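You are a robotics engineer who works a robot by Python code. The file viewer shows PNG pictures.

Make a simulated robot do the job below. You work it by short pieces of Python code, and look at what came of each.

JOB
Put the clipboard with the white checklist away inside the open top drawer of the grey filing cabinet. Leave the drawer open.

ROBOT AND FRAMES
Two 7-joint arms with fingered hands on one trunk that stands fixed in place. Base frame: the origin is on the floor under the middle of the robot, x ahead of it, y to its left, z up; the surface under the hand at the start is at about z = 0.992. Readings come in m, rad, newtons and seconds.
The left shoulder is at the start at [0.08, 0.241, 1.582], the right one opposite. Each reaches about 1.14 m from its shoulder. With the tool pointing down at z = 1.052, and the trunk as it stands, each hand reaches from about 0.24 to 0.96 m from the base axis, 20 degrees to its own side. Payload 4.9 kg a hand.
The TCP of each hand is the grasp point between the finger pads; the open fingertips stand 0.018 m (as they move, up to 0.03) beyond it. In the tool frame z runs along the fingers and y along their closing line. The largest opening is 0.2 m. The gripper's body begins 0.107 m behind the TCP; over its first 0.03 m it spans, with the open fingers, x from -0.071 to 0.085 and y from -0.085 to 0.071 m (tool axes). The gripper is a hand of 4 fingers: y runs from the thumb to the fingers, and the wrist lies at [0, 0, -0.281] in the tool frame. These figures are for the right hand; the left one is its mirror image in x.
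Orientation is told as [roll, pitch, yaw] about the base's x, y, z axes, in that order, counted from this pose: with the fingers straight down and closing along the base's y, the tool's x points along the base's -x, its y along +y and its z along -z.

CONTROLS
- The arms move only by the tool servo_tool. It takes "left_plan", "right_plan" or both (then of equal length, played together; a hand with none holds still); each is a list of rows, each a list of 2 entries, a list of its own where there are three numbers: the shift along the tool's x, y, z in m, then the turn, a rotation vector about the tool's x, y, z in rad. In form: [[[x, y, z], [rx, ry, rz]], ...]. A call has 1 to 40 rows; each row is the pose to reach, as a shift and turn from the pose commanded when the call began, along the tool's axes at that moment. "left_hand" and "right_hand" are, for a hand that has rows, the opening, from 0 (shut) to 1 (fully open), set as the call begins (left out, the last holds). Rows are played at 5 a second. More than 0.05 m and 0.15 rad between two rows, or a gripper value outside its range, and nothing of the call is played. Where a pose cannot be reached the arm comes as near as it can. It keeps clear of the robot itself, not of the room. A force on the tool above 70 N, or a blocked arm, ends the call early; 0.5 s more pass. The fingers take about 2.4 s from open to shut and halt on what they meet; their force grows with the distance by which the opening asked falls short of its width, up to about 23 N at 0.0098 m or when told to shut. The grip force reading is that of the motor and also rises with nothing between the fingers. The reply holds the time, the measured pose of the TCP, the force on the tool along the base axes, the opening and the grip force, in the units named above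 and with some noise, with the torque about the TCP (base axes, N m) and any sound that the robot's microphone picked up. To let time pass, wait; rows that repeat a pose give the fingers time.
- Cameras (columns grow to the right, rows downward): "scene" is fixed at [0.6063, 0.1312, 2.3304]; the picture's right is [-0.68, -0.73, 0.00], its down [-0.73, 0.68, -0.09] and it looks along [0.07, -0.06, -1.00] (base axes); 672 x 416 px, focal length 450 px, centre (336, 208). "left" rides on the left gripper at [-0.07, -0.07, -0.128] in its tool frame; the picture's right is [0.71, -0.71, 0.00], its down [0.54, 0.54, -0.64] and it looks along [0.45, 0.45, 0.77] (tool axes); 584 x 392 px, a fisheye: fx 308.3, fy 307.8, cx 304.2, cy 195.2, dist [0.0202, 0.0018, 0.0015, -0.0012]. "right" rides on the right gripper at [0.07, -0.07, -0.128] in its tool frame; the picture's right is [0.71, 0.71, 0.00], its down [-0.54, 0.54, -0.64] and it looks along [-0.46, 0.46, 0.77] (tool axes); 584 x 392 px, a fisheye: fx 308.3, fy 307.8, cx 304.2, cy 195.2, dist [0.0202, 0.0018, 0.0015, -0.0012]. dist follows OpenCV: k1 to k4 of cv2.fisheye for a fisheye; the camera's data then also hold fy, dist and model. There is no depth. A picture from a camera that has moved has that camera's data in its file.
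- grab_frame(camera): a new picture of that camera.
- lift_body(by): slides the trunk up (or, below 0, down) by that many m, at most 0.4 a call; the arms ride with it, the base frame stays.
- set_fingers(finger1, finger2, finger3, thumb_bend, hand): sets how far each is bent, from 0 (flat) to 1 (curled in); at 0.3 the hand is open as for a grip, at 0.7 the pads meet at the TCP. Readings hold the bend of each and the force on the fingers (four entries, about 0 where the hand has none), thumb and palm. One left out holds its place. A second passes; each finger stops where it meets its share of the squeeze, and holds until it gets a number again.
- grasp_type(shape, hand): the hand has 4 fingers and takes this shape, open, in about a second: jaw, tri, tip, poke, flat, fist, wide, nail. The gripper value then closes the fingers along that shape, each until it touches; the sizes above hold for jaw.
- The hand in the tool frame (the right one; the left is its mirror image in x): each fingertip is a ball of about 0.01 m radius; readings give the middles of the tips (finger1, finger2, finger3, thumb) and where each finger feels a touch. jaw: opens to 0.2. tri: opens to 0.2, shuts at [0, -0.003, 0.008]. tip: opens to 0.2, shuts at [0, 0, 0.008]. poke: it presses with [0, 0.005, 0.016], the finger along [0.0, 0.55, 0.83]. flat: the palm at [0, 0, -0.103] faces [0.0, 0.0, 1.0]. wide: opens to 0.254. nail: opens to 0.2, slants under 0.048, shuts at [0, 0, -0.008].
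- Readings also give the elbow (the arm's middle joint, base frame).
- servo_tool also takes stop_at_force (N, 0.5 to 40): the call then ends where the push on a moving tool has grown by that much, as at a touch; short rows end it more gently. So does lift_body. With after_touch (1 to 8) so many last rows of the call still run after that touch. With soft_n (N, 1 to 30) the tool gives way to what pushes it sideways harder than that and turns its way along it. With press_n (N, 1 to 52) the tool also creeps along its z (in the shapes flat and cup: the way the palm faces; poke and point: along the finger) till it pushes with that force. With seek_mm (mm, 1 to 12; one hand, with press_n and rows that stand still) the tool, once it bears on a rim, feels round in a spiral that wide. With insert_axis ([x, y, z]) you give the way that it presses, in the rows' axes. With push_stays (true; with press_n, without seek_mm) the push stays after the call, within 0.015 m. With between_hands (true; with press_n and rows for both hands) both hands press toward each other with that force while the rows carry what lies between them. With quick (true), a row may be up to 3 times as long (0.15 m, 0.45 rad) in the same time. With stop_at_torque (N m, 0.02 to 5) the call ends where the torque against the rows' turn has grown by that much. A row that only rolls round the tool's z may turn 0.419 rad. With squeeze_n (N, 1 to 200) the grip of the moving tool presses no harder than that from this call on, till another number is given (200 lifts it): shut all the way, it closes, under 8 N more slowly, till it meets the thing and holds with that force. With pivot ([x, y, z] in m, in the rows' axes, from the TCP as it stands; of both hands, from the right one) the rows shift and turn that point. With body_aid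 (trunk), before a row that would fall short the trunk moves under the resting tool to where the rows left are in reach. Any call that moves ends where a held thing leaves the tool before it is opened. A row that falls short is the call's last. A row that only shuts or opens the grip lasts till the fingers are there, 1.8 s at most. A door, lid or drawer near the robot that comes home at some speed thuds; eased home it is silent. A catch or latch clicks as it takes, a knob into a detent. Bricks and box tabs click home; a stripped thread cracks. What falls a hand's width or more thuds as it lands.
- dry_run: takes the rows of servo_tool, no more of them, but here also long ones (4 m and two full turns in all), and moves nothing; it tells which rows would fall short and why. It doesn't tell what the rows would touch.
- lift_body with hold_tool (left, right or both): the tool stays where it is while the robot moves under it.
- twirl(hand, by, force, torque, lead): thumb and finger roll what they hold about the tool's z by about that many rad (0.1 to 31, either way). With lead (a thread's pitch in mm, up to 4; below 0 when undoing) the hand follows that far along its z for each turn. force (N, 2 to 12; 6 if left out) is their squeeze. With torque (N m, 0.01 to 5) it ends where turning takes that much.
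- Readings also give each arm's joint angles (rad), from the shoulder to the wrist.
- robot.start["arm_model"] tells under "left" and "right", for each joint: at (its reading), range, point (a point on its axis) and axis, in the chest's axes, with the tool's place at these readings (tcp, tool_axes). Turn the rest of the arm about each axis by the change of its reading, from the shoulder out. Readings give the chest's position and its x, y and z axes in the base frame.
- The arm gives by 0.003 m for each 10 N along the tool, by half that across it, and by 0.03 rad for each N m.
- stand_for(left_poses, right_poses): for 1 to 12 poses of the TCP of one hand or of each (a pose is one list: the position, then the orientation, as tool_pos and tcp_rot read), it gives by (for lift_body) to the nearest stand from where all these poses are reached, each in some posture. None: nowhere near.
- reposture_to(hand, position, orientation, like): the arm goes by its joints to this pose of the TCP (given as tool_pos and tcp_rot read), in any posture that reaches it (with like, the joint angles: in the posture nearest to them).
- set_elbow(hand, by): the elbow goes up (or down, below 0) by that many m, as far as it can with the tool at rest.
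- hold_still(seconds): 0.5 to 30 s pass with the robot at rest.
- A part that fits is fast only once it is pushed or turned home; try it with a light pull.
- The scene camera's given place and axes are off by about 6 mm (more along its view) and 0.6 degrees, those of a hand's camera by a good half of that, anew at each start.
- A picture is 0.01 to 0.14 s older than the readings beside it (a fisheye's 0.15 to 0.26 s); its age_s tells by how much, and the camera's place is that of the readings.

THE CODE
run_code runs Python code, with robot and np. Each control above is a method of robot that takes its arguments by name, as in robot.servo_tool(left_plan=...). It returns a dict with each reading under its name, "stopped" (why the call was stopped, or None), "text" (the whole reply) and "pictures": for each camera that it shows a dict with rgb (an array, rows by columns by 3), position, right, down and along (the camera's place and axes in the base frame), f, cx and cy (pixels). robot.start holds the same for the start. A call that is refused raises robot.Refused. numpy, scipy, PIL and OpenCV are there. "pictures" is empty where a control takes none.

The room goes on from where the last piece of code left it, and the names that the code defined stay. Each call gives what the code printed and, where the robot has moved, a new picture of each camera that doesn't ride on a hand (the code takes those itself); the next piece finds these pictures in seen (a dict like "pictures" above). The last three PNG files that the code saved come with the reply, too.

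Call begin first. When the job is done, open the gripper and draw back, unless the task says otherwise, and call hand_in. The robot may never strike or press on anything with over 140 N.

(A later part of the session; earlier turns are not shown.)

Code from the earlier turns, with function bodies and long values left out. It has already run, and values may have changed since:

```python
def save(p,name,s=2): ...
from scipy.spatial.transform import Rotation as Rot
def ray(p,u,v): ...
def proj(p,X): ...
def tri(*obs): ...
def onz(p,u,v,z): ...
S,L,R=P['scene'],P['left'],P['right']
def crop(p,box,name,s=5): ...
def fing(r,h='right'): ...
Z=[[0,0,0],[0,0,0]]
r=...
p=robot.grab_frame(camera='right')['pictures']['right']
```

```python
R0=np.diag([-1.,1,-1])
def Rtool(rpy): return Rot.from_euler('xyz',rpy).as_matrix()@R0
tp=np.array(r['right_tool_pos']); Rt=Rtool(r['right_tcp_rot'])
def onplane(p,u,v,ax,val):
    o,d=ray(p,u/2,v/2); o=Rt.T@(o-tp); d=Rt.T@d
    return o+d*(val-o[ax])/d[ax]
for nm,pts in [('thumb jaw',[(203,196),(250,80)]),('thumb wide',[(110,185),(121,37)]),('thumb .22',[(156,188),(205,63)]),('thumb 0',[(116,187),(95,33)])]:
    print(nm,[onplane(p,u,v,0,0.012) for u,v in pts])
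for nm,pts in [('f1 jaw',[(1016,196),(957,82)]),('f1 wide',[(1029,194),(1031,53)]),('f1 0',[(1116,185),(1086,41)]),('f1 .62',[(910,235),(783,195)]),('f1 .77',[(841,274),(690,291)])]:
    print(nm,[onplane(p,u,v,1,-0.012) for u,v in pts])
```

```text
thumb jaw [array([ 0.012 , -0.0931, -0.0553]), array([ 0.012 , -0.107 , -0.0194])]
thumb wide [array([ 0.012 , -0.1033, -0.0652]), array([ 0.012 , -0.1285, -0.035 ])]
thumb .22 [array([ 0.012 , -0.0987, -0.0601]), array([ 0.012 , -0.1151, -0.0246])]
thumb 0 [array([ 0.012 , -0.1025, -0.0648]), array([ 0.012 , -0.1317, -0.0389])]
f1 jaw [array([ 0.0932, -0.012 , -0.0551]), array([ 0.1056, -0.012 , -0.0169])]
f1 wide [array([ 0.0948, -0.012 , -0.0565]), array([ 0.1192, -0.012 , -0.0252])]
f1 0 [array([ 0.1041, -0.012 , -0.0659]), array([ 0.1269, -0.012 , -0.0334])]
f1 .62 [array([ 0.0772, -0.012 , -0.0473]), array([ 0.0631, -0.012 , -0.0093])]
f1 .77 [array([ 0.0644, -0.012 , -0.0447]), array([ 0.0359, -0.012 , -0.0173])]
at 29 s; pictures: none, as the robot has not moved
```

```python
for uv in [(488,325),(455,460),(420,612),(722,382),(790,340),(915,255)]:
    print(uv,onz(L,uv[0]/2,uv[1]/2,0))
r=robot.set_fingers(finger3=1.0,hand='right')
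for i in range(5):
    r=robot.hold_still(seconds=1.0); fing(r)
p=robot.grab_frame(camera='right')['pictures']['right']; save(p,'a.png')
r=robot.set_fingers(finger1=1.0,hand='right')
for i in range(5):
    r=robot.hold_still(seconds=1.0); fing(r)
p=robot.grab_frame(camera='right')['pictures']['right']; save(p,'b.png')
```

```text
(488, 325) [ 0.1581  1.3122 -0.    ]
(455, 460) [-0.1384  1.9083  0.    ]
(420, 612) [-0.7075  3.0891  0.    ]
(722, 382) [-0.5592  0.9278  0.    ]
(790, 340) [-0.58    0.6504  0.    ]
(915, 255) [-0.5972  0.1495  0.    ]
fingers w 0.1836 bend [0.1, 0.0, 0.49, 0.0] tips [[0.1382, -0.0003, -0.0093], [0.0, 0.1399, -0.0106], [-0.0595, 0.0002, 0.0117], [-0.0001, -0.141, -0.0134]] F [0.0, 0.1, 0.0, 0.0, 0.0, 0.0] None
fingers w 0.1836 bend [0.1, 0.0, 0.69, 0.01] tips [[0.1382, -0.0003, -0.0093], [0.0, 0.1399, -0.0106], [-0.0195, -0.0002, -0.0009], [-0.0001, -0.141, -0.0134]] F [0.1, 0.1, 0.0, 0.0, 0.1, 0.0] None
fingers w 0.1837 bend [0.1, 0.0, 0.85, 0.0] tips [[0.1382, -0.0003, -0.0093], [0.0, 0.1399, -0.0106], [0.0089, 0.0003, -0.0262], [-0.0001, -0.141, -0.0134]] F [0.0, 0.0, 0.1, 0.0, 0.0, 0.1] None
fingers w 0.1837 bend [0.1, 0.0, 0.99, 0.0] tips [[0.1382, -0.0003, -0.0093], [0.0, 0.1399, -0.0106], [0.0248, 0.0002, -0.0561], [-0.0001, -0.141, -0.0134]] F [0.1, 0.0, 0.0, 0.0, 0.1, 0.0] None
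fingers w 0.1837 bend [0.1, 0.0, 1.0, 0.0] tips [[0.1382, -0.0003, -0.0093], [0.0, 0.1399, -0.0106], [0.0257, -0.0003, -0.057], [-0.0001, -0.141, -0.0134]] F [0.0, 0.1, 0.0, 0.1, 0.0, 0.1] None
fingers w 0.1398 bend [0.51, 0.0, 1.0, 0.0] tips [[0.0558, -0.0002, 0.0118], [0.0, 0.1399, -0.0106], [0.0257, -0.0003, -0.057], [-0.0001, -0.141, -0.0134]] F [0.1, 0.0, 0.0, 0.0, 0.1, 0.0] None
fingers w 0.1283 bend [0.71, 0.0, 1.0, 0.0] tips [[0.0172, -0.0003, -0.0025], [0.0, 0.1399, -0.0106], [0.0257, -0.0003, -0.057], [-0.0001, -0.141, -0.0134]] F [0.0, 0.0, 0.1, 0.0, 0.1, 0.0] None
fingers w 0.1279 bend [0.85, 0.0, 1.0, 0.0] tips [[-0.0088, 0.0005, -0.026], [0.0, 0.1399, -0.0106], [0.0262, -0.001, -0.0592], [-0.0001, -0.141, -0.0134]] F [0.0, 0.0, 0.1, 0.0, 0.1, 0.0] None
fingers w 0.1285 bend [0.88, 0.0, 1.0, 0.0] tips [[-0.0139, 0.0004, -0.0306], [0.0, 0.1399, -0.0106], [0.0276, 0.0, -0.06], [-0.0001, -0.141, -0.0134]] F [0.0, 0.0, 0.0, 0.0, 0.1, 0.0] None
fingers w 0.1285 bend [0.88, 0.0, 1.0, 0.0] tips [[-0.0139, 0.0004, -0.0306], [0.0, 0.1399, -0.0106], [0.0276, 0.0, -0.06], [-0.0001, -0.141, -0.0134]] F [0.0, 0.1, 0.0, 0.0, 0.1, 0.0] None
at 41 s; pictures: scene, a.png, b.png
```

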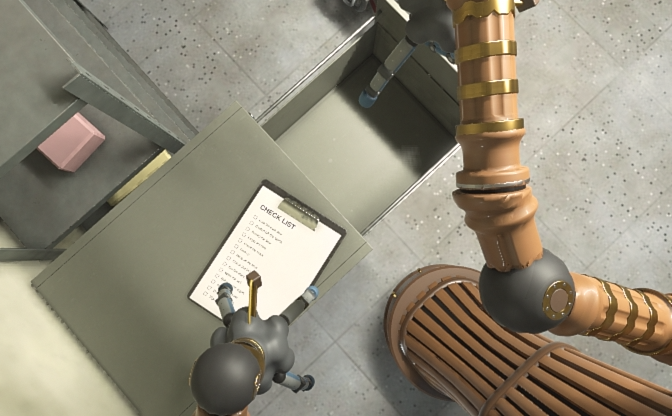

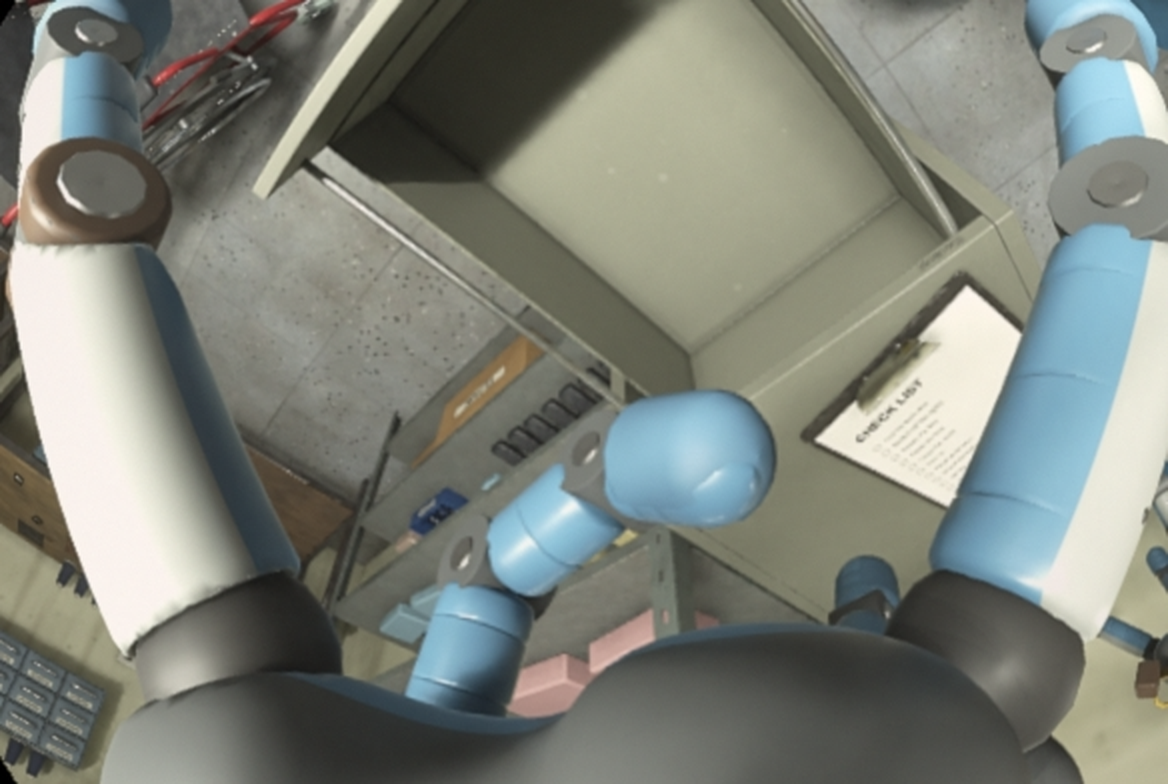

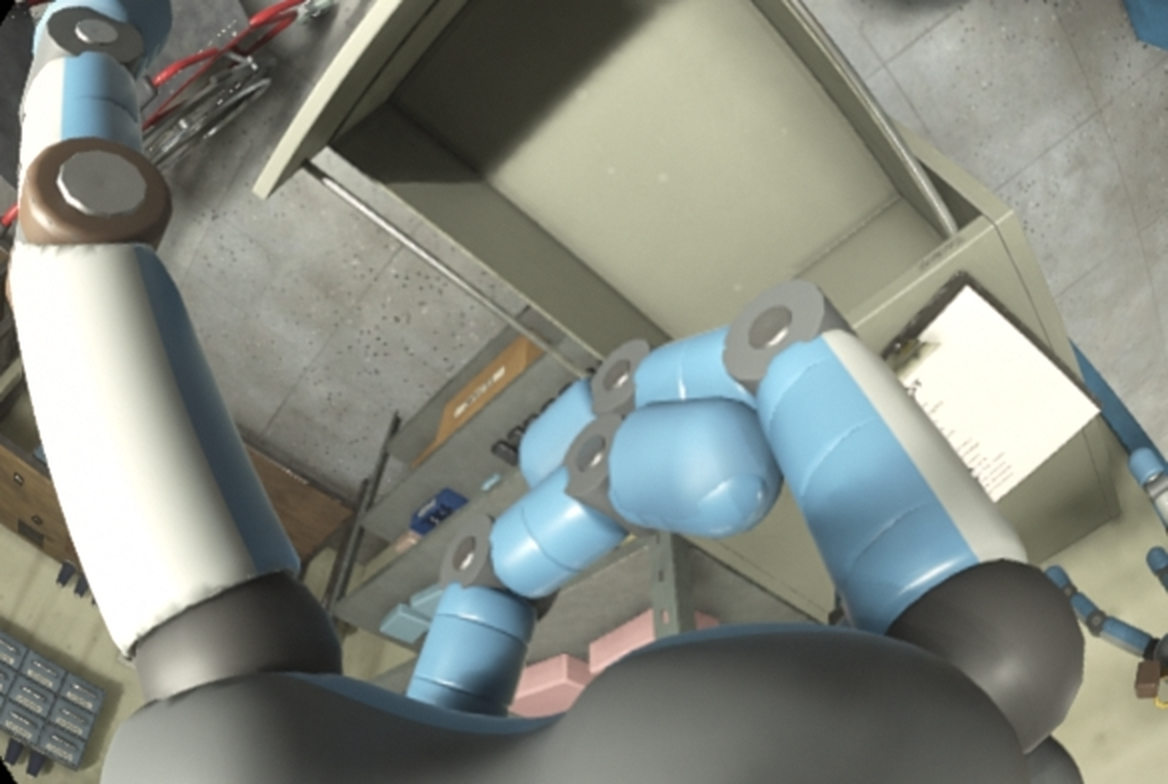

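```python
r=robot.set_fingers(finger1=0.3,hand='right'); r=robot.hold_still(seconds=2.5)
r=robot.grasp_type(shape='jaw',hand='right'); r=robot.hold_still(seconds=2); fing(r)
CMD={'left':[np.array([0.5904,0.3374,1.502]),Rtool([0,0,0])],'right':[np.array([0.7641,-0.2032,1.609]),Rtool([0,0,0])]}
def sync(h,r):
    CMD[h]=[np.array(r[h+'_tool_pos']),Rtool(r[h+'_tcp_rot'])]
def mkrows(h,wps,step=0.03,rstep=0.1):
    p0,Rc=CMD[h]; rows=[]; pa,Ra=p0,Rc
    for pb,Rb in wps:
        pb=np.array(pb,float); rv=Rot.from_matrix(Ra.T@Rb).as_rotvec()
        n=max(1,int(np.ceil(max(np.linalg.norm(pb-pa)/step,np.linalg.norm(rv)/rstep))))
        for i in range(1,n+1):
            t=i/n; p_=pa+(pb-pa)*t; R_=Ra@Rot.from_rotvec(rv*t).as_matrix()
            rows.append([(Rc.T@(p_-p0)).tolist(),Rot.from_matrix(Rc.T@R_).as_rotvec().tolist()])
        pa,Ra=pb,Rb
    return rows
def show(r,h):
    print(h,'t',r['time'],'pos',r[h+'_tool_pos'],'rot',r[h+'_tcp_rot'],'F',r[h+'_force'],'T',r[h+'_ft_torque'],'elb',r[h+'_elbow'],'q',r[h+'_joint angles'],'stop',r['stopped'])
    known=('left_','right_','time','trunk','chest')
    for l in r['text'].split('\n'):
        if not l.startswith(known): print('   >',l)
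def go(h,wps,step=0.03,rstep=0.1,hold=0,**kw):
    rows=mkrows(h,wps,step,rstep); rows+= [rows[-1]]*hold
    r=robot.servo_tool(**{h+'_plan':rows},**kw)
    if r['stopped'] or 'press_n' in kw or np.linalg.norm(np.array(r[h+'_tool_pos'])-np.array(wps[-1][0]))>0.006: sync(h,r)
    else: CMD[h]=[np.array(wps[-1][0],float),wps[-1][1]]
    show(r,h); return r
def dry(h,wps):
    r=robot.dry_run(**{h+'_plan':mkrows(h,wps,0.06,0.2)}); print(r['text'])
def Rd(yaw,pitch=0,roll=0): return Rtool(np.radians([roll,pitch,yaw]))
def cam(c,name=None,s=2):
    p=robot.grab_frame(camera=c)['pictures'][c]
    if name: save(p,name,s)
    return p
dry('left',[([0.40,0.42,1.50],Rd(0,-20))])
dry('left',[([0.36,0.45,1.45],Rd(0,-30))])
```

```text
jaw w 0.1987 bend [0.3, 0.3, 0.3, 0.31] tips [[0.1086, -0.0002, 0.0076], [-0.0006, 0.11, 0.0076], [-0.1095, -0.0001, 0.0092], [0.0007, -0.1088, 0.0079]] F [0.0, 0.0, 0.0, 0.1, 0.0, 0.0] None
every row is in reach
left fingertips at the last pose, as now bent (base frame): [[0.503, 0.418, 1.531], [0.4, 0.528, 1.493], [0.297, 0.418, 1.456], [0.4, 0.308, 1.493]]
left hand would fall short: row 4, 5 (row 4: joint 4 at its end (1 is at the shoulder); short by 0.017 m and 0.035 rad; the last pose is in reach with the trunk moved by -0.1 m; with body_aid the robot looks for a place from which the rows are in reach)
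left fingertips at the last pose, as now bent (base frame): [[0.456, 0.448, 1.499], [0.361, 0.558, 1.444], [0.266, 0.448, 1.389], [0.361, 0.338, 1.444]]
at 48 s; pictures: scene
```

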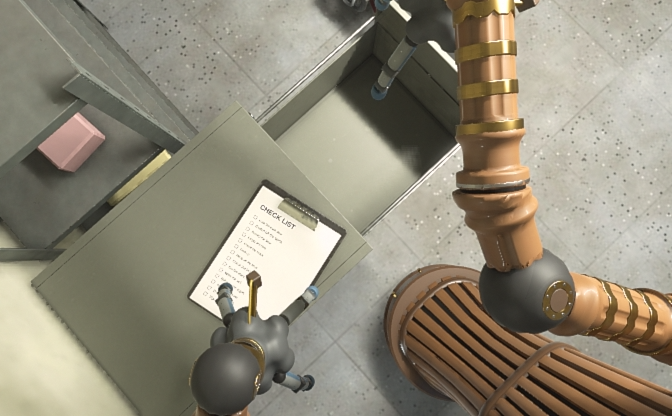

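```python
r=go('left',[([0.45,0.35,1.50],Rd(0,-10))])
r=go('left',[([0.38,0.40,1.48],Rd(0,-15,-10))])
L2=cam('left','a.png')
```

```text
left t 49.9 pos [0.4451, 0.348, 1.5015] rot [-0.004, -0.17, 0.0] F [1.2, 0.5, 0.4] T [-0.01, -0.01, -0.02] elb [0.1492, 0.671, 1.6949] q [1.497, 1.784, -1.065, 2.416, 1.948, -1.634, 2.569] stop None
   > left joints allow a turn about the tool's z of: [5.585, -0.524]
left t 51.6 pos [0.3744, 0.3974, 1.482] rot [-0.177, -0.258, 0.003] F [-0.5, -0.2, 0.4] T [-0.01, -0.01, -0.04] elb [0.0078, 0.6837, 1.5797] q [1.805, 1.517, -0.97, 2.522, 1.99, -1.646, 2.33] stop None
   > left joints allow a turn about the tool's z of: [5.411, -0.698]
at 52 s; pictures: scene, a.png
```

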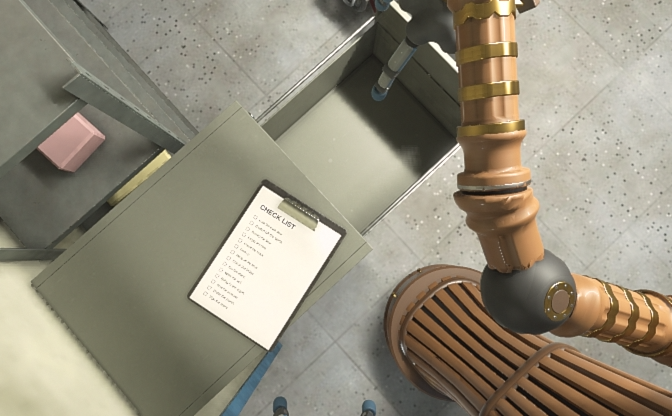

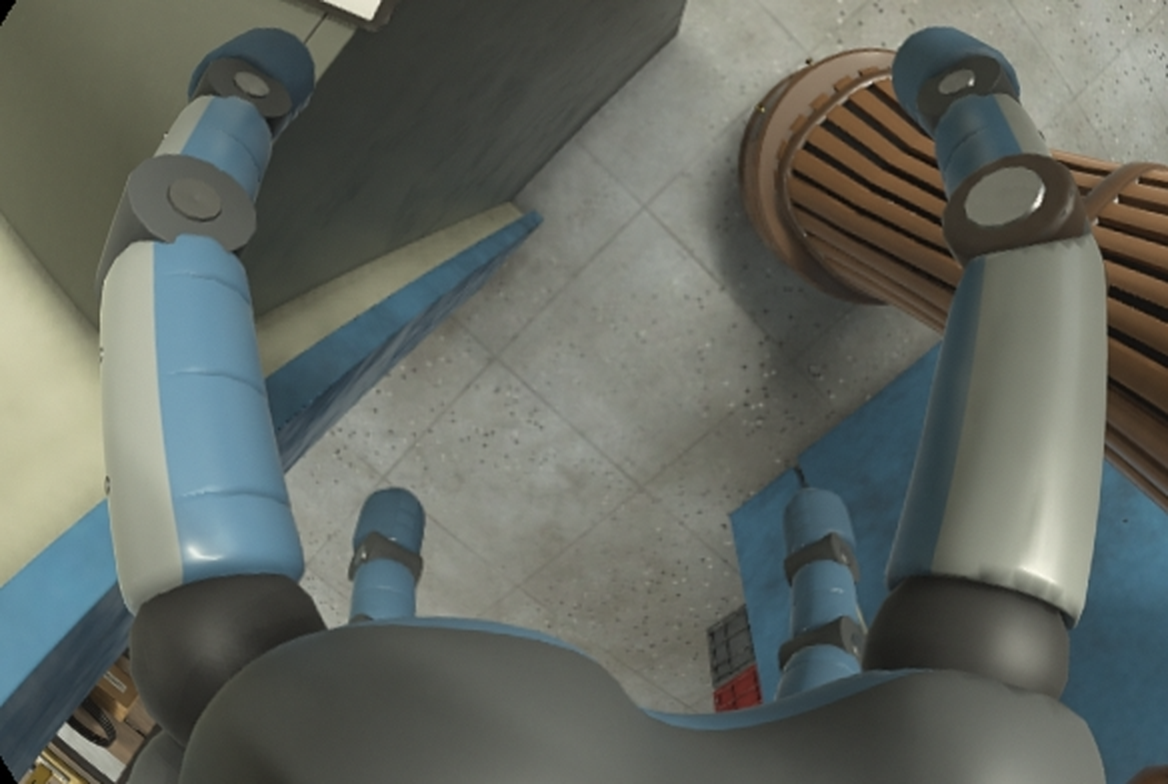

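```python
S2=cam('scene')
crop(S2,(170,160,390,370),'b.png',5)
w=[([0.69,0.0,1.55],Rd(20)),([0.69,0.20,1.48],Rd(45))]
dry('right',w)
dry('right',w+[([0.69,0.263,1.34],Rd(105)),([0.62,0.125,1.34],Rd(45)),([0.62,0.125,1.40],Rd(45)),([0.79,-0.14,1.40],Rd(90)),([0.79,-0.14,1.02],Rd(90))])
print(robot.stand_for(right_poses=[[0.69,0.263,1.34,0,0,1.8],[0.62,0.125,1.32,0,0,0.78],[0.79,-0.14,1.02,0,0,1.57]]))
```

```text
every row is in reach
right fingertips at the last pose, as now bent (base frame): [[0.61, 0.121, 1.473], [0.61, 0.276, 1.473], [0.765, 0.276, 1.472], [0.764, 0.121, 1.473]]
every row is in reach
right fingertips at the last pose, as now bent (base frame): [[0.787, -0.251, 1.013], [0.677, -0.142, 1.013], [0.787, -0.032, 1.012], [0.896, -0.142, 1.013]]
{'stopped': None, 'text': 'by: -0.1', 'by': -0.1, 'pictures': {}}
at 52 s; pictures: scene, b.png
```

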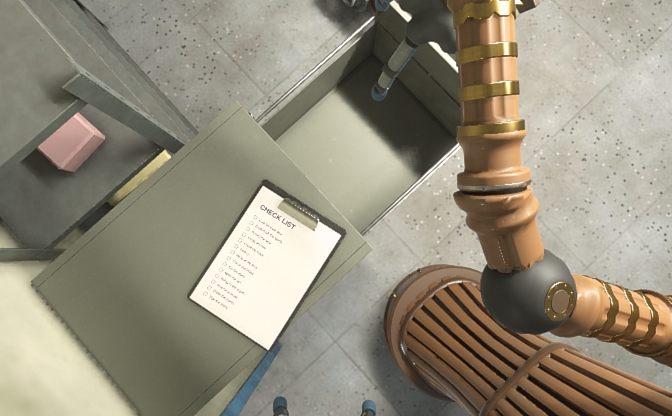

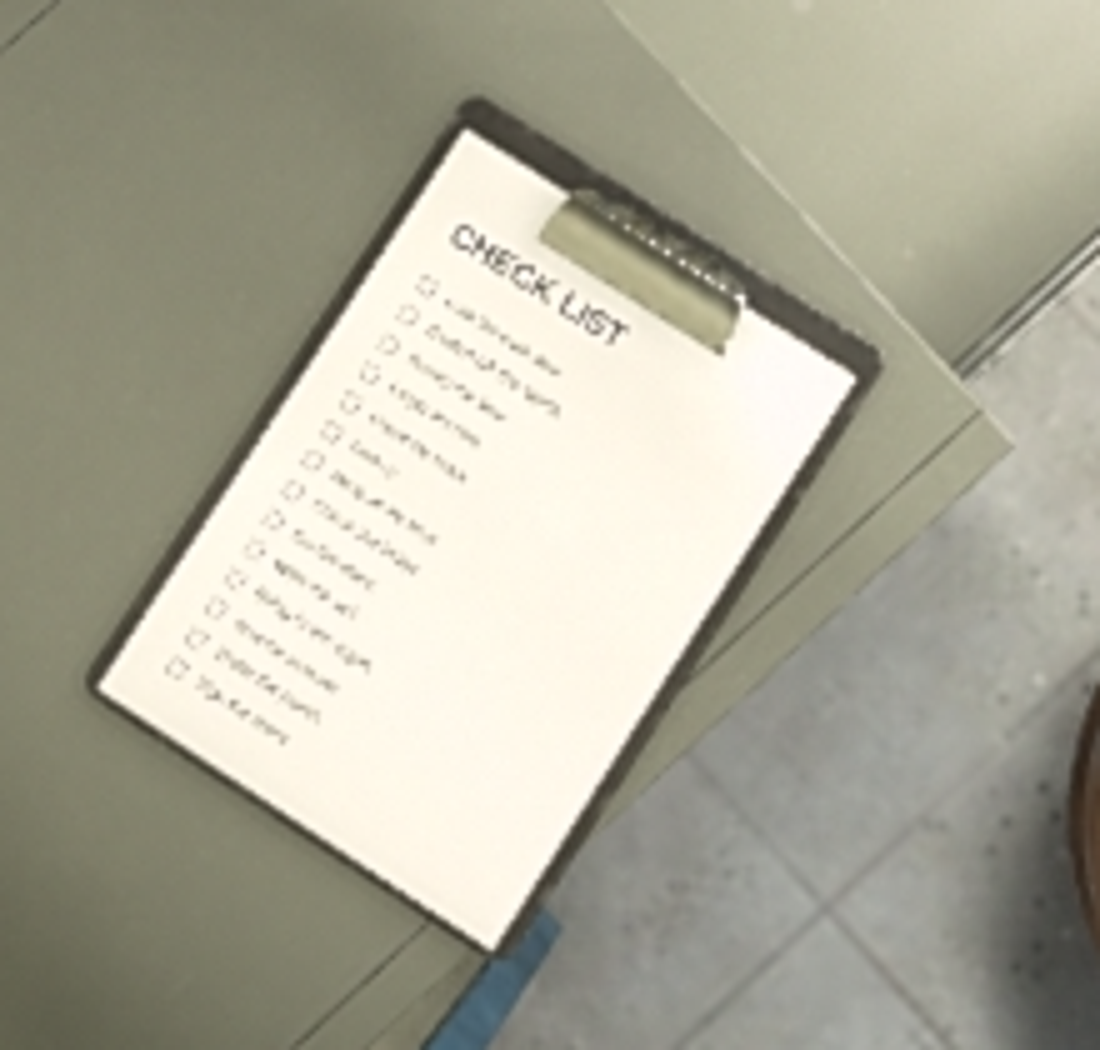

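```python
cs=[onz(S2,170+u/5,160+v/5,1.323) for u,v in [(470,90),(888,354),(502,968),(82,688)]]
print(cs,[np.linalg.norm(cs[i]-cs[i-1]) for i in range(4)],np.mean(cs,0))
r=go('right',[([0.72,0.0,1.50],Rd(20))])
R2=cam('right','a.png')
r=go('right',[([0.69,0.20,1.44],Rd(45))])
R3=cam('right','b.png')
```

```text
[array([0.8374, 0.139 , 1.323 ]), array([0.6214, 0.0818, 1.323 ]), array([0.54  , 0.3878, 1.323 ]), array([0.7556, 0.4431, 1.323 ])] [np.float64(0.3148871151489687), np.float64(0.223507665956448), np.float64(0.31670552495856386), np.float64(0.2224655453502197)] [0.6886 0.2629 1.323 ]
right t 53.8 pos [0.7161, -0.005, 1.5007] rot [-0.002, 0.004, 0.343] F [-0.7, 0.8, 0.4] T [0.02, 0.01, 0.01] elb [0.3183, 0.1117, 1.7168] q [-1.066, 1.869, 1.468, 1.431, 1.288, 1.709, 0.827] stop None
   > right joints allow a turn about the tool's z of: [2.094, -1.222]
right t 56.0 pos [0.6893, 0.2035, 1.4401] rot [0.002, -0.005, 0.795] F [0.3, -0.7, 0.2] T [0.02, 0.0, -0.02] elb [0.2728, 0.1507, 1.6799] q [-1.208, 1.794, 1.566, 1.192, 1.374, 1.651, 0.782] stop None
   > right joints allow a turn about the tool's z of: [2.094, -2.618]
at 56 s; pictures: scene, a.png, b.png
```

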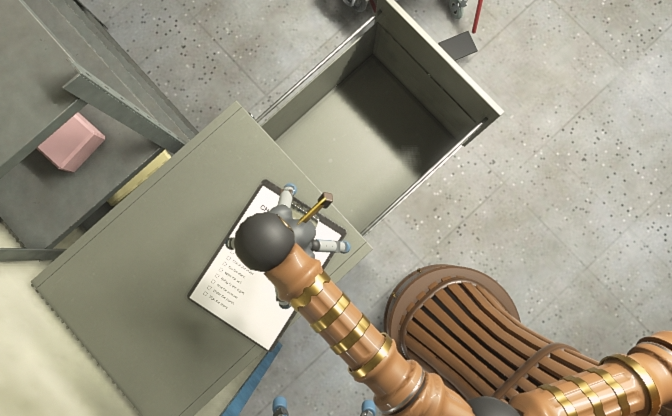

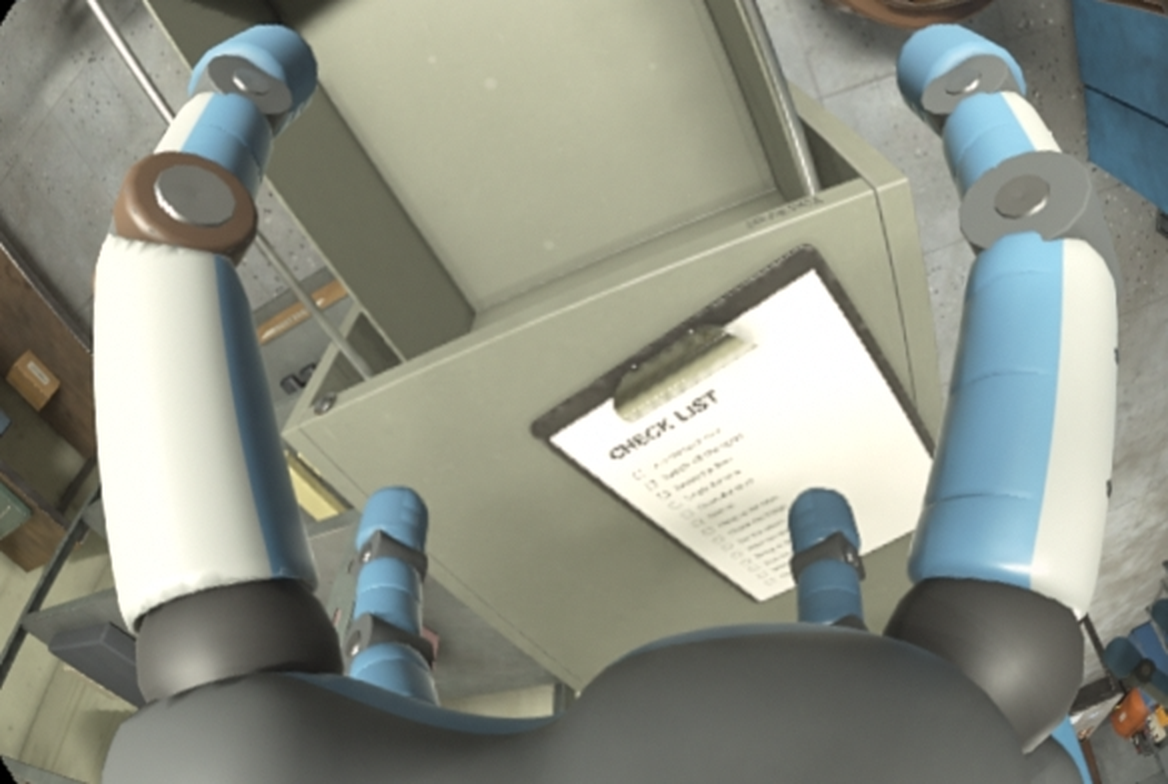

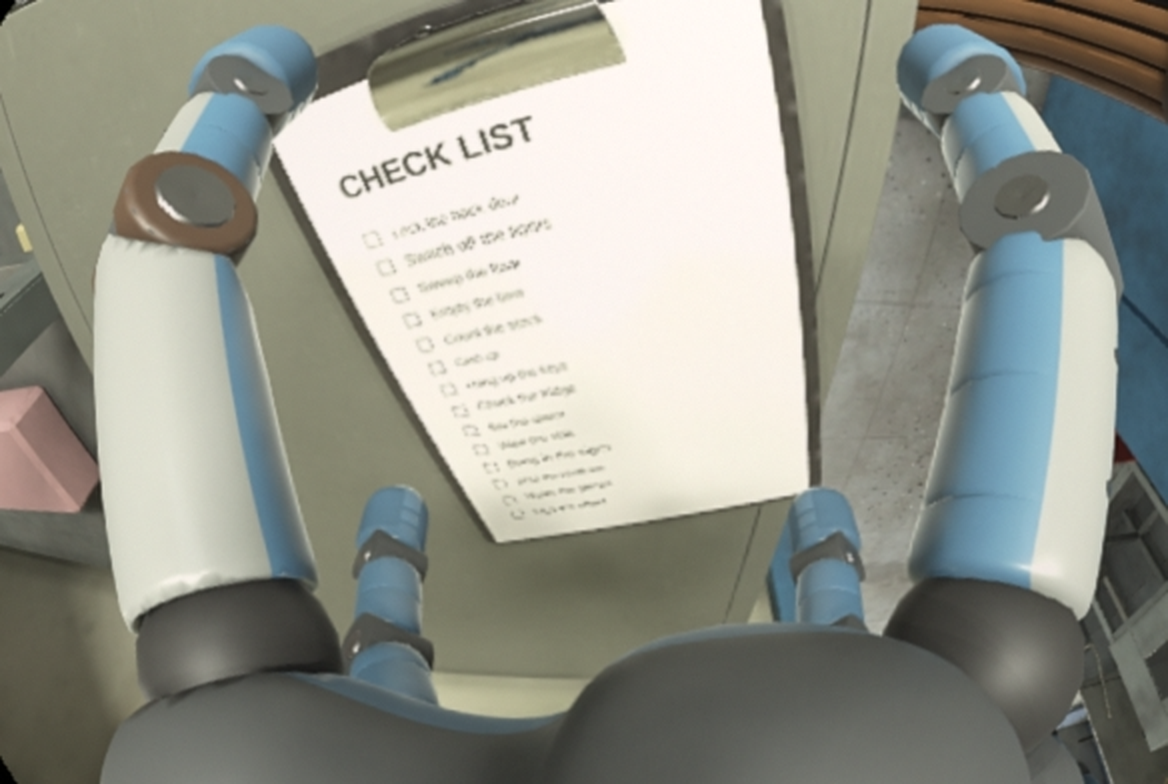

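```python
print('corner',tri((R2,907/2,179/2),(R,1012/2,211/2),(S2,745/2,497/2)), onz(R2,907/2,179/2,1.32))
print('far corner',tri((R2,282/2,433/2),(R,617/2,487/2),(S2,472/2,203/2)))
print('paper BL',tri((R2,759/2,601/2),(R3,498/2,541/2),(S2,170+97/5,160+685/5)))
print('paper TL',tri((R2,550/2,440/2),(R3,274/2,145/2),(S2,170+465/5,160+128/5)))
print([onz(R2,u/2,v/2,1.323) for u,v in [(526,430),(809,238),(758,607)]])
print([onz(R3,u/2,v/2,1.323) for u,v in [(290,195),(400,400),(480,530),(780,20),(808,250),(821,470)]])
print([onz(R3,u/2,v/2,1.32) for u,v in [(917,5),(880,190),(835,385)]])
C0=np.array([0.6886,0.2629]); a0=np.radians(104.9); u0=np.array([np.cos(a0),np.sin(a0)])
H0=C0+0.05*u0
r=go('right',[([*H0,1.38],Rd(75))],right_hand=0.55,hold=3); fing(r)
r=go('right',[([*H0,1.355],Rd(75))])
r=go('right',[([*H0,1.33],Rd(75))],step=0.002,stop_at_force=3); fing(r)
R4=cam('right','a.png')
```

```text
corner (array([0.5638, 0.0709, 1.3195]), [0.0046, 0.0052, 0.0097]) [0.5687 0.0713 1.32  ]
far corner (array([1.0147, 0.0652, 1.3298]), [0.0024, 0.0024, 0.0043])
paper BL (array([0.7587, 0.4348, 1.33  ]), [0.0047, 0.0035, 0.0076])
paper TL (array([0.829 , 0.1568, 1.3354]), [0.0076, 0.0104, 0.0072])
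[array([0.8504, 0.1449, 1.323 ]), array([0.6343, 0.0841, 1.323 ]), array([0.7689, 0.4559, 1.323 ])]
[array([0.8359, 0.1959, 1.323 ]), array([0.8047, 0.3194, 1.323 ]), array([0.7751, 0.4355, 1.323 ]), array([0.6257, 0.1244, 1.323 ]), array([0.5991, 0.2257, 1.323 ]), array([0.558 , 0.3738, 1.323 ])]
[array([0.568 , 0.1097, 1.32  ]), array([0.5689, 0.1942, 1.32  ]), array([0.5654, 0.3082, 1.32  ])]
right t 58.3 pos [0.6749, 0.3132, 1.3834] rot [0.003, -0.006, 1.314] F [-0.1, 0.0, -0.8] T [0.0, 0.0, 0.04] elb [0.2852, 0.1559, 1.6451] q [-1.189, 1.723, 1.644, 0.916, 1.414, 1.6, 0.532] stop None
   > right joints allow a turn about the tool's z of: [2.443, -3.491]
jaw w 0.1102 bend [0.48, 0.48, 0.48, 0.48] tips [[0.064, -0.001, 0.0083], [0.0002, 0.0644, 0.008], [-0.0655, -0.0001, 0.008], [0.0, -0.0649, 0.0083]] F [0.0, 0.1, 0.0, 0.1, 0.1, 0.1] None
right t 59.0 pos [0.6752, 0.3142, 1.357] rot [0.003, -0.006, 1.312] F [0.2, -0.6, -0.1] T [-0.03, 0.04, 0.02] elb [0.2831, 0.1543, 1.6347] q [-1.189, 1.695, 1.658, 0.922, 1.429, 1.573, 0.529] stop None
   > right joints allow a turn about the tool's z of: [2.443, -3.491]
right t 61.3 pos [0.6767, 0.3141, 1.3439] rot [0.002, -0.001, 1.315] F [0.1, -0.7, 0.8] T [-0.05, 0.0, -0.02] elb [0.2841, 0.1545, 1.6244] q [-1.187, 1.679, 1.665, 0.918, 1.435, 1.559, 0.531] stop stopped in row 9 (right hand): the force on the tool changed by as much as was asked; the commanded pose now lies on the row's line, as far along as the tool got
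   > right joints allow a turn about the tool's z of: [2.443, -3.491]
   > stopped in row 9 (right hand): the force on the tool changed by as much as was asked; the commanded pose now lies on the row's line, as far along as the tool got
jaw w 0.1098 bend [0.48, 0.48, 0.48, 0.48] tips [[0.0648, -0.0001, 0.008], [0.0, 0.0656, 0.0081], [-0.0655, -0.0001, 0.008], [0.0, -0.0649, 0.0083]] F [0.9, 0.5, 0.0, 0.1, 0.0, 0.0] stopped in row 9 (right hand): the force on the tool changed by as much as was asked; the commanded pose now lies on the row's line, as far along as the tool got
at 61 s; pictures: scene, a.png
```

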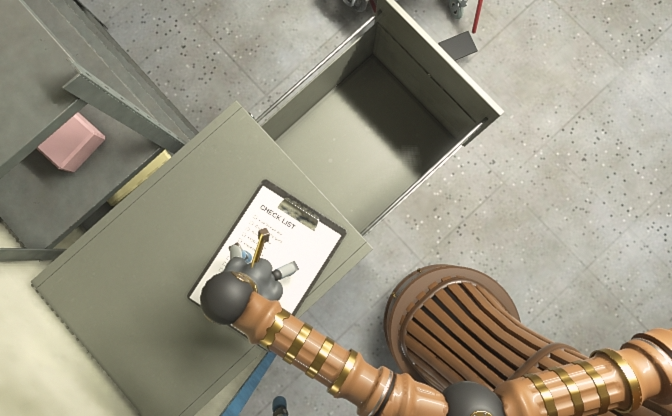

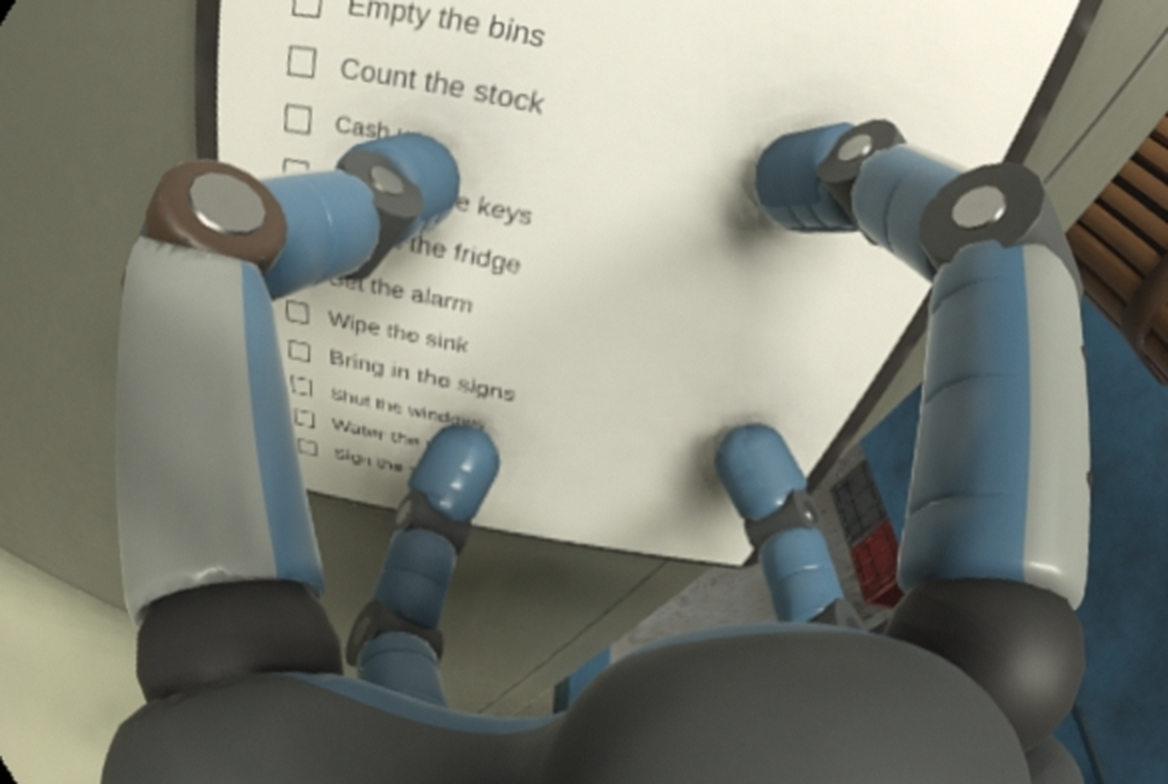

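```python
r=go('right',[(CMD['right'][0],CMD['right'][1])],hold=5,press_n=10); fing(r)
zc=CMD['right'][0][2]
r=go('right',[([0.68,0.275,zc],Rd(60))],step=0.005,rstep=0.03,press_n=10); fing(r)
R5=cam('right','a.png')
```

```text
right t 63.0 pos [0.6763, 0.3137, 1.3437] rot [0.002, 0.0, 1.315] F [0.7, 0.5, 9.7] T [-0.11, 0.05, -0.04] elb [0.2865, 0.1567, 1.6258] q [-1.183, 1.677, 1.665, 0.913, 1.433, 1.56, 0.534] stop None
   > right joints allow a turn about the tool's z of: [2.443, -3.491]
jaw w 0.1098 bend [0.48, 0.48, 0.48, 0.48] tips [[0.0645, 0.0004, 0.0077], [0.0, 0.0656, 0.0081], [-0.0655, -0.0001, 0.008], [0.0, -0.0649, 0.0083]] F [5.7, 0.3, 3.7, 0.0, 0.1, 0.1] None
right t 65.3 pos [0.6791, 0.2752, 1.3426] rot [-0.005, 0.001, 1.046] F [0.6, 2.5, 10.8] T [-0.2, 0.28, -0.09] elb [0.273, 0.1602, 1.627] q [-1.213, 1.681, 1.651, 1.054, 1.436, 1.552, 0.689] stop None
   > right joints allow a turn about the tool's z of: [2.269, -3.665]
jaw w 0.1096 bend [0.48, 0.48, 0.49, 0.48] tips [[0.0657, 0.0008, 0.0081], [0.0001, 0.0661, 0.0079], [-0.0634, -0.0007, 0.0075], [0.0, -0.0649, 0.0083]] F [7.7, 2.0, 1.8, 0.1, 0.0, 0.0] None
at 65 s; pictures: scene, a.png
```

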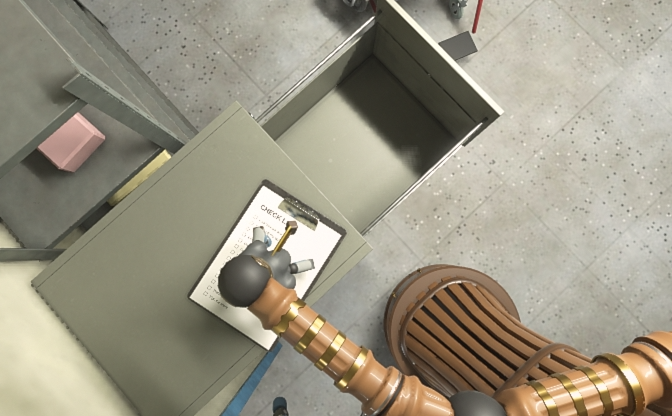

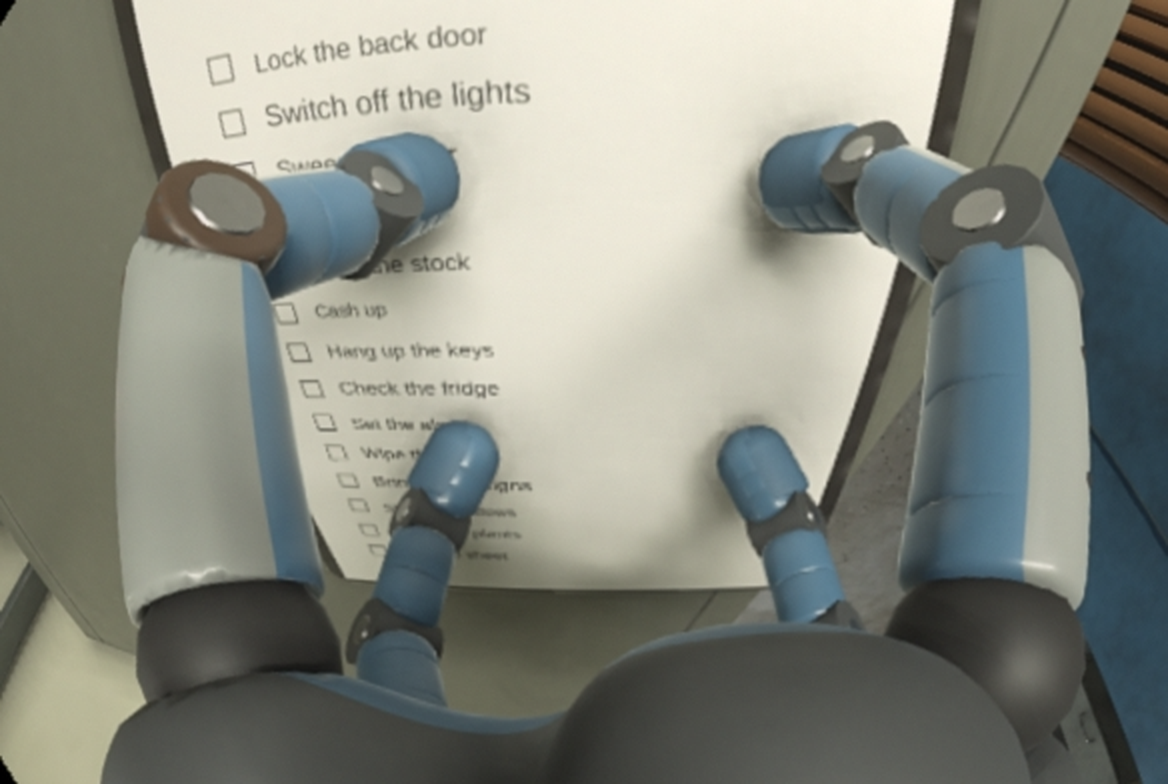

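```python
print(r['text'])
p0=CMD['right'][0].copy()
r=go('right',[(p0+[0,-0.008,0],Rd(60))],step=0.002,press_n=10); fing(r)
r=robot.hold_still(seconds=1.0); show(r,'right')
p0=CMD['right'][0].copy()
r=go('right',[(p0+[0.01,0,0],Rd(60))],step=0.002,press_n=10); fing(r)
r=robot.hold_still(seconds=1.0); show(r,'right')
R5=cam('right','a.png')
```

```text
time: 65.3
left_tool_pos: [0.3742, 0.3992, 1.4823]
left_tcp_rot: [-0.177, -0.258, 0.003]
left_force: [-0.1, 0.4, -0.1]
left_ft_torque: [0.0, 0.02, 0.0]
left_width: 0.1998
left_grip_force: 0.0
left_shape: jaw
left_bend: [0.3, 0.3, 0.3, 0.3]
left_finger forces: [0.1, 0.1, 0.0, 0.1, 0.1, 0.0]
left_fingertips: [[-0.1103, -0.0002, 0.0084], [0.0004, 0.1109, 0.0087], [0.1096, 0.0005, 0.0082], [-0.0012, -0.1101, 0.0078]]
left_joint angles: [1.799, 1.52, -0.97, 2.524, 1.988, -1.644, 2.337]
left_elbow: [0.0098, 0.6854, 1.5803]
right_tool_pos: [0.6791, 0.2752, 1.3426]
right_tcp_rot: [-0.005, 0.001, 1.046]
right_force: [0.6, 2.5, 10.8]
right_ft_torque: [-0.2, 0.28, -0.09]
right_width: 0.1096
right_grip_force: 0.1
right_shape: jaw
right_bend: [0.48, 0.48, 0.49, 0.48]
right_finger forces: [7.7, 2.0, 1.8, 0.1, 0.0, 0.0]
right_fingertips: [[0.0657, 0.0008, 0.0081], [0.0001, 0.0661, 0.0079], [-0.0634, -0.0007, 0.0075], [0.0, -0.0649, 0.0083]]
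right_touch: [[0.0651, 0.0005, 0.0195], [-0.0002, 0.0659, 0.0184], [-0.0644, 0.0053, 0.0201], -]
right_joint angles: [-1.213, 1.681, 1.651, 1.054, 1.436, 1.552, 0.689]
right_elbow: [0.273, 0.1602, 1.627]
right joints allow a turn about the tool's z of: [2.269, -3.665]
trunk travel left (down, up): [-0.599, 0.241]
chest position: [0.0039, 0.007, 1.5809]
chest axes: [[1.0, 0.0, -0.0019], [0.0, 1.0, -0.0042], [0.0019, 0.0042, 1.0]]
right t 66.8 pos [0.6793, 0.2688, 1.3442] rot [0.007, 0.001, 1.048] F [0.6, 2.8, 8.0] T [-0.02, 0.21, -0.09] elb [0.2736, 0.1599, 1.6281] q [-1.213, 1.686, 1.655, 1.073, 1.436, 1.555, 0.667] stop None
   > right joints allow a turn about the tool's z of: [2.269, -3.665]
jaw w 0.1101 bend [0.47, 0.48, 0.48, 0.48] tips [[0.0661, 0.0009, 0.008], [-0.0004, 0.0648, 0.0083], [-0.0649, 0.0006, 0.0073], [0.0, -0.0649, 0.0083]] F [4.3, 2.6, 1.1, 0.1, 0.1, 0.1] None
right t 67.8 pos [0.6787, 0.2675, 1.3442] rot [0.005, 0.0, 1.046] F [-1.2, 2.2, 9.3] T [-0.1, 0.1, -0.05] elb [0.2736, 0.1599, 1.6281] q [-1.215, 1.686, 1.655, 1.079, 1.436, 1.553, 0.665] stop None
right t 69.5 pos [0.6883, 0.2672, 1.3425] rot [0.002, -0.001, 1.049] F [-3.5, -0.6, 11.6] T [0.03, 0.23, 0.05] elb [0.2854, 0.1545, 1.6272] q [-1.187, 1.682, 1.656, 1.038, 1.438, 1.553, 0.677] stop None
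   > right joints allow a turn about the tool's z of: [2.269, -3.665]
jaw w 0.1096 bend [0.48, 0.48, 0.49, 0.48] tips [[0.064, 0.0001, 0.0081], [-0.0005, 0.0662, 0.0083], [-0.064, -0.0014, 0.0083], [0.0, -0.0649, 0.0083]] F [4.8, 2.3, 4.2, 0.0, 0.1, 0.0] None
right t 70.5 pos [0.6887, 0.267, 1.3427] rot [0.0, 0.002, 1.05] F [-2.4, 0.0, 11.4] T [-0.19, 0.34, -0.03] elb [0.2854, 0.1545, 1.6272] q [-1.187, 1.681, 1.655, 1.035, 1.436, 1.555, 0.681] stop None
at 71 s; pictures: scene, a.png
```

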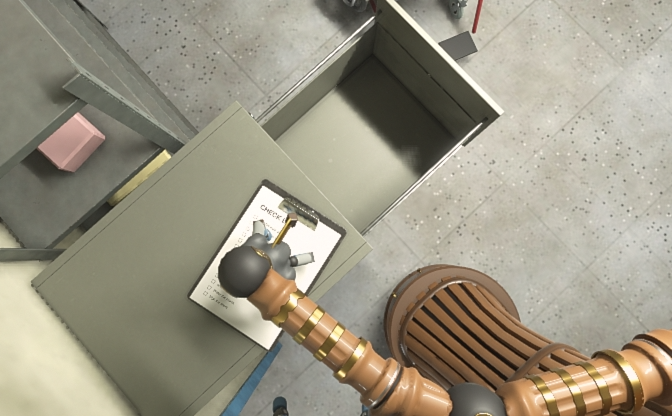

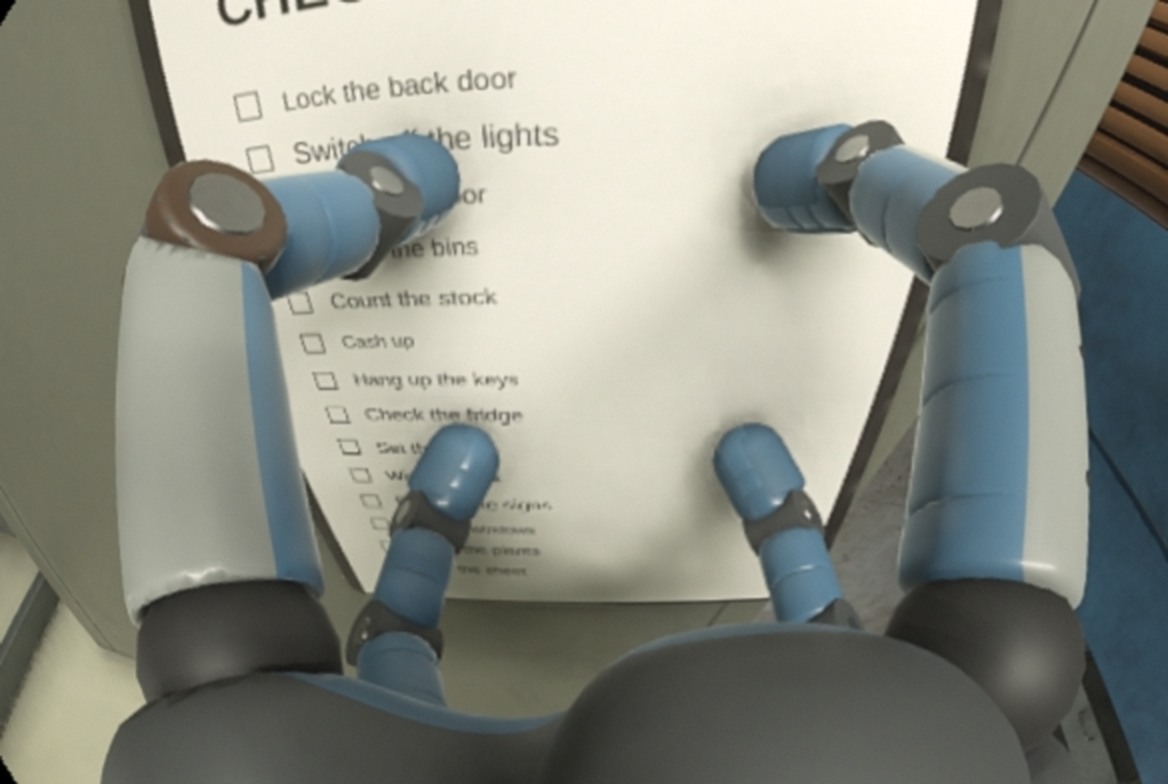

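```python
H0=C0+0.045*u0
r=go('right',[([*CMD['right'][0][:2],1.37],Rd(60))])
r=robot.grasp_type(shape='wide',hand='right')
r=go('right',[([*H0,1.37],Rd(60))],right_hand=0.87,hold=8); fing(r)
r=go('right',[([*H0,1.35],Rd(60))])
r=go('right',[([*H0,1.325],Rd(60))],step=0.002,stop_at_force=3); fing(r)
r=go('right',[(CMD['right'][0],CMD['right'][1])],hold=5,press_n=8); fing(r); print(r.get('right_touch'))
R5=cam('right','a.png')
p0=CMD['right'][0].copy()
r=go('right',[(p0+[0.0,-0.02,0],Rd(60))],step=0.003,press_n=8); fing(r); print(r.get('right_touch'))
R6=cam('right','b.png')
```

```text
right t 71.8 pos [0.6922, 0.267, 1.3678] rot [-0.004, -0.004, 1.048] F [-0.6, 0.0, -0.1] T [0.0, -0.02, 0.0] elb [0.2798, 0.1561, 1.64] q [-1.19, 1.71, 1.637, 1.04, 1.421, 1.574, 0.675] stop None
   > right joints allow a turn about the tool's z of: [2.269, -3.665]
right t 75.5 pos [0.6776, 0.3037, 1.3664] rot [-0.004, -0.005, 1.046] F [-0.1, -0.4, -1.0] T [-0.01, 0.03, 0.0] elb [0.28, 0.1584, 1.6403] q [-1.197, 1.703, 1.642, 0.956, 1.424, 1.58, 0.768] stop None
   > right joints allow a turn about the tool's z of: [2.094, -3.84]
wide w 0.2179 bend [0.23, 0.24, 0.24, 0.22] tips [[0.1201, 0.0001, 0.0026], [0.0007, 0.1202, 0.003], [-0.1195, -0.0008, 0.0012], [-0.0002, -0.1202, 0.0017]] F [0.0, 0.1, 0.1, 0.1, 0.0, 0.1] None
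right t 76.3 pos [0.6772, 0.3044, 1.3469] rot [-0.004, -0.003, 1.046] F [0.8, 0.2, 0.0] T [-0.02, 0.0, -0.01] elb [0.2775, 0.1595, 1.6251] q [-1.201, 1.681, 1.653, 0.965, 1.436, 1.557, 0.763] stop None
   > right joints allow a turn about the tool's z of: [2.094, -3.84]
right t 78.5 pos [0.6796, 0.3061, 1.3346] rot [-0.003, -0.002, 1.049] F [-1.2, -0.3, 1.1] T [-0.04, 0.07, -0.02] elb [0.2856, 0.1562, 1.6206] q [-1.189, 1.667, 1.662, 0.944, 1.443, 1.546, 0.773] stop stopped in row 9 (right hand): the force on the tool changed by as much as was asked; the commanded pose now lies on the row's line, as far along as the tool got
   > right joints allow a turn about the tool's z of: [2.094, -3.84]
   > stopped in row 9 (right hand): the force on the tool changed by as much as was asked; the commanded pose now lies on the row's line, as far along as the tool got
wide w 0.2211 bend [0.23, 0.23, 0.23, 0.0] tips [[0.1208, -0.0001, 0.0025], [-0.0006, 0.1212, 0.0004], [-0.1195, -0.0008, 0.0012], [-0.0002, -0.1202, 0.0017]] F [0.7, 0.5, 0.2, 0.1, 0.1, 0.0] stopped in row 9 (right hand): the force on the tool changed by as much as was asked; the commanded pose now lies on the row's line, as far along as the tool got
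right t 80.2 pos [0.6804, 0.3061, 1.3339] rot [-0.003, -0.001, 1.049] F [0.2, -0.8, 8.6] T [-0.07, 0.18, 0.03] elb [0.2866, 0.158, 1.6198] q [-1.185, 1.665, 1.662, 0.934, 1.443, 1.548, 0.778] stop None
   > right joints allow a turn about the tool's z of: [2.094, -3.84]
wide w 0.2221 bend [0.23, 0.23, 0.23, 0.0] tips [[0.1208, -0.0001, 0.0025], [-0.0006, 0.1212, 0.0004], [-0.1203, 0.0006, 0.0018], [-0.0002, -0.1202, 0.0017]] F [2.3, 2.7, 1.2, 0.0, 1.8, 0.0] None
[[0.1211, -0.0001, 0.0104], [-0.0003, 0.1212, 0.0103], [-0.1195, -0.0001, 0.0102], [-0.0009, -0.1212, 0.0103]]
right t 82.1 pos [0.6782, 0.2891, 1.335] rot [-0.002, -0.003, 1.049] F [-0.6, 3.0, 7.9] T [-0.01, 0.2, -0.09] elb [0.2768, 0.1611, 1.62] q [-1.206, 1.67, 1.662, 1.016, 1.443, 1.541, 0.721] stop None
   > right joints allow a turn about the tool's z of: [2.269, -3.665]
wide w 0.2206 bend [0.23, 0.24, 0.24, 0.23] tips [[0.1198, 0.0001, 0.0023], [0.0011, 0.1201, 0.0017], [-0.1189, -0.0003, 0.0021], [0.0001, -0.1206, 0.0018]] F [2.5, 2.6, 1.6, 0.1, 1.4, 0.0] None
[[0.1197, 0.0005, 0.0108], [0.0002, 0.12, 0.0098], [-0.1202, 0.0011, 0.0114], [-0.0001, -0.1207, 0.0099]]
at 82 s; pictures: scene, a.png, b.png
```

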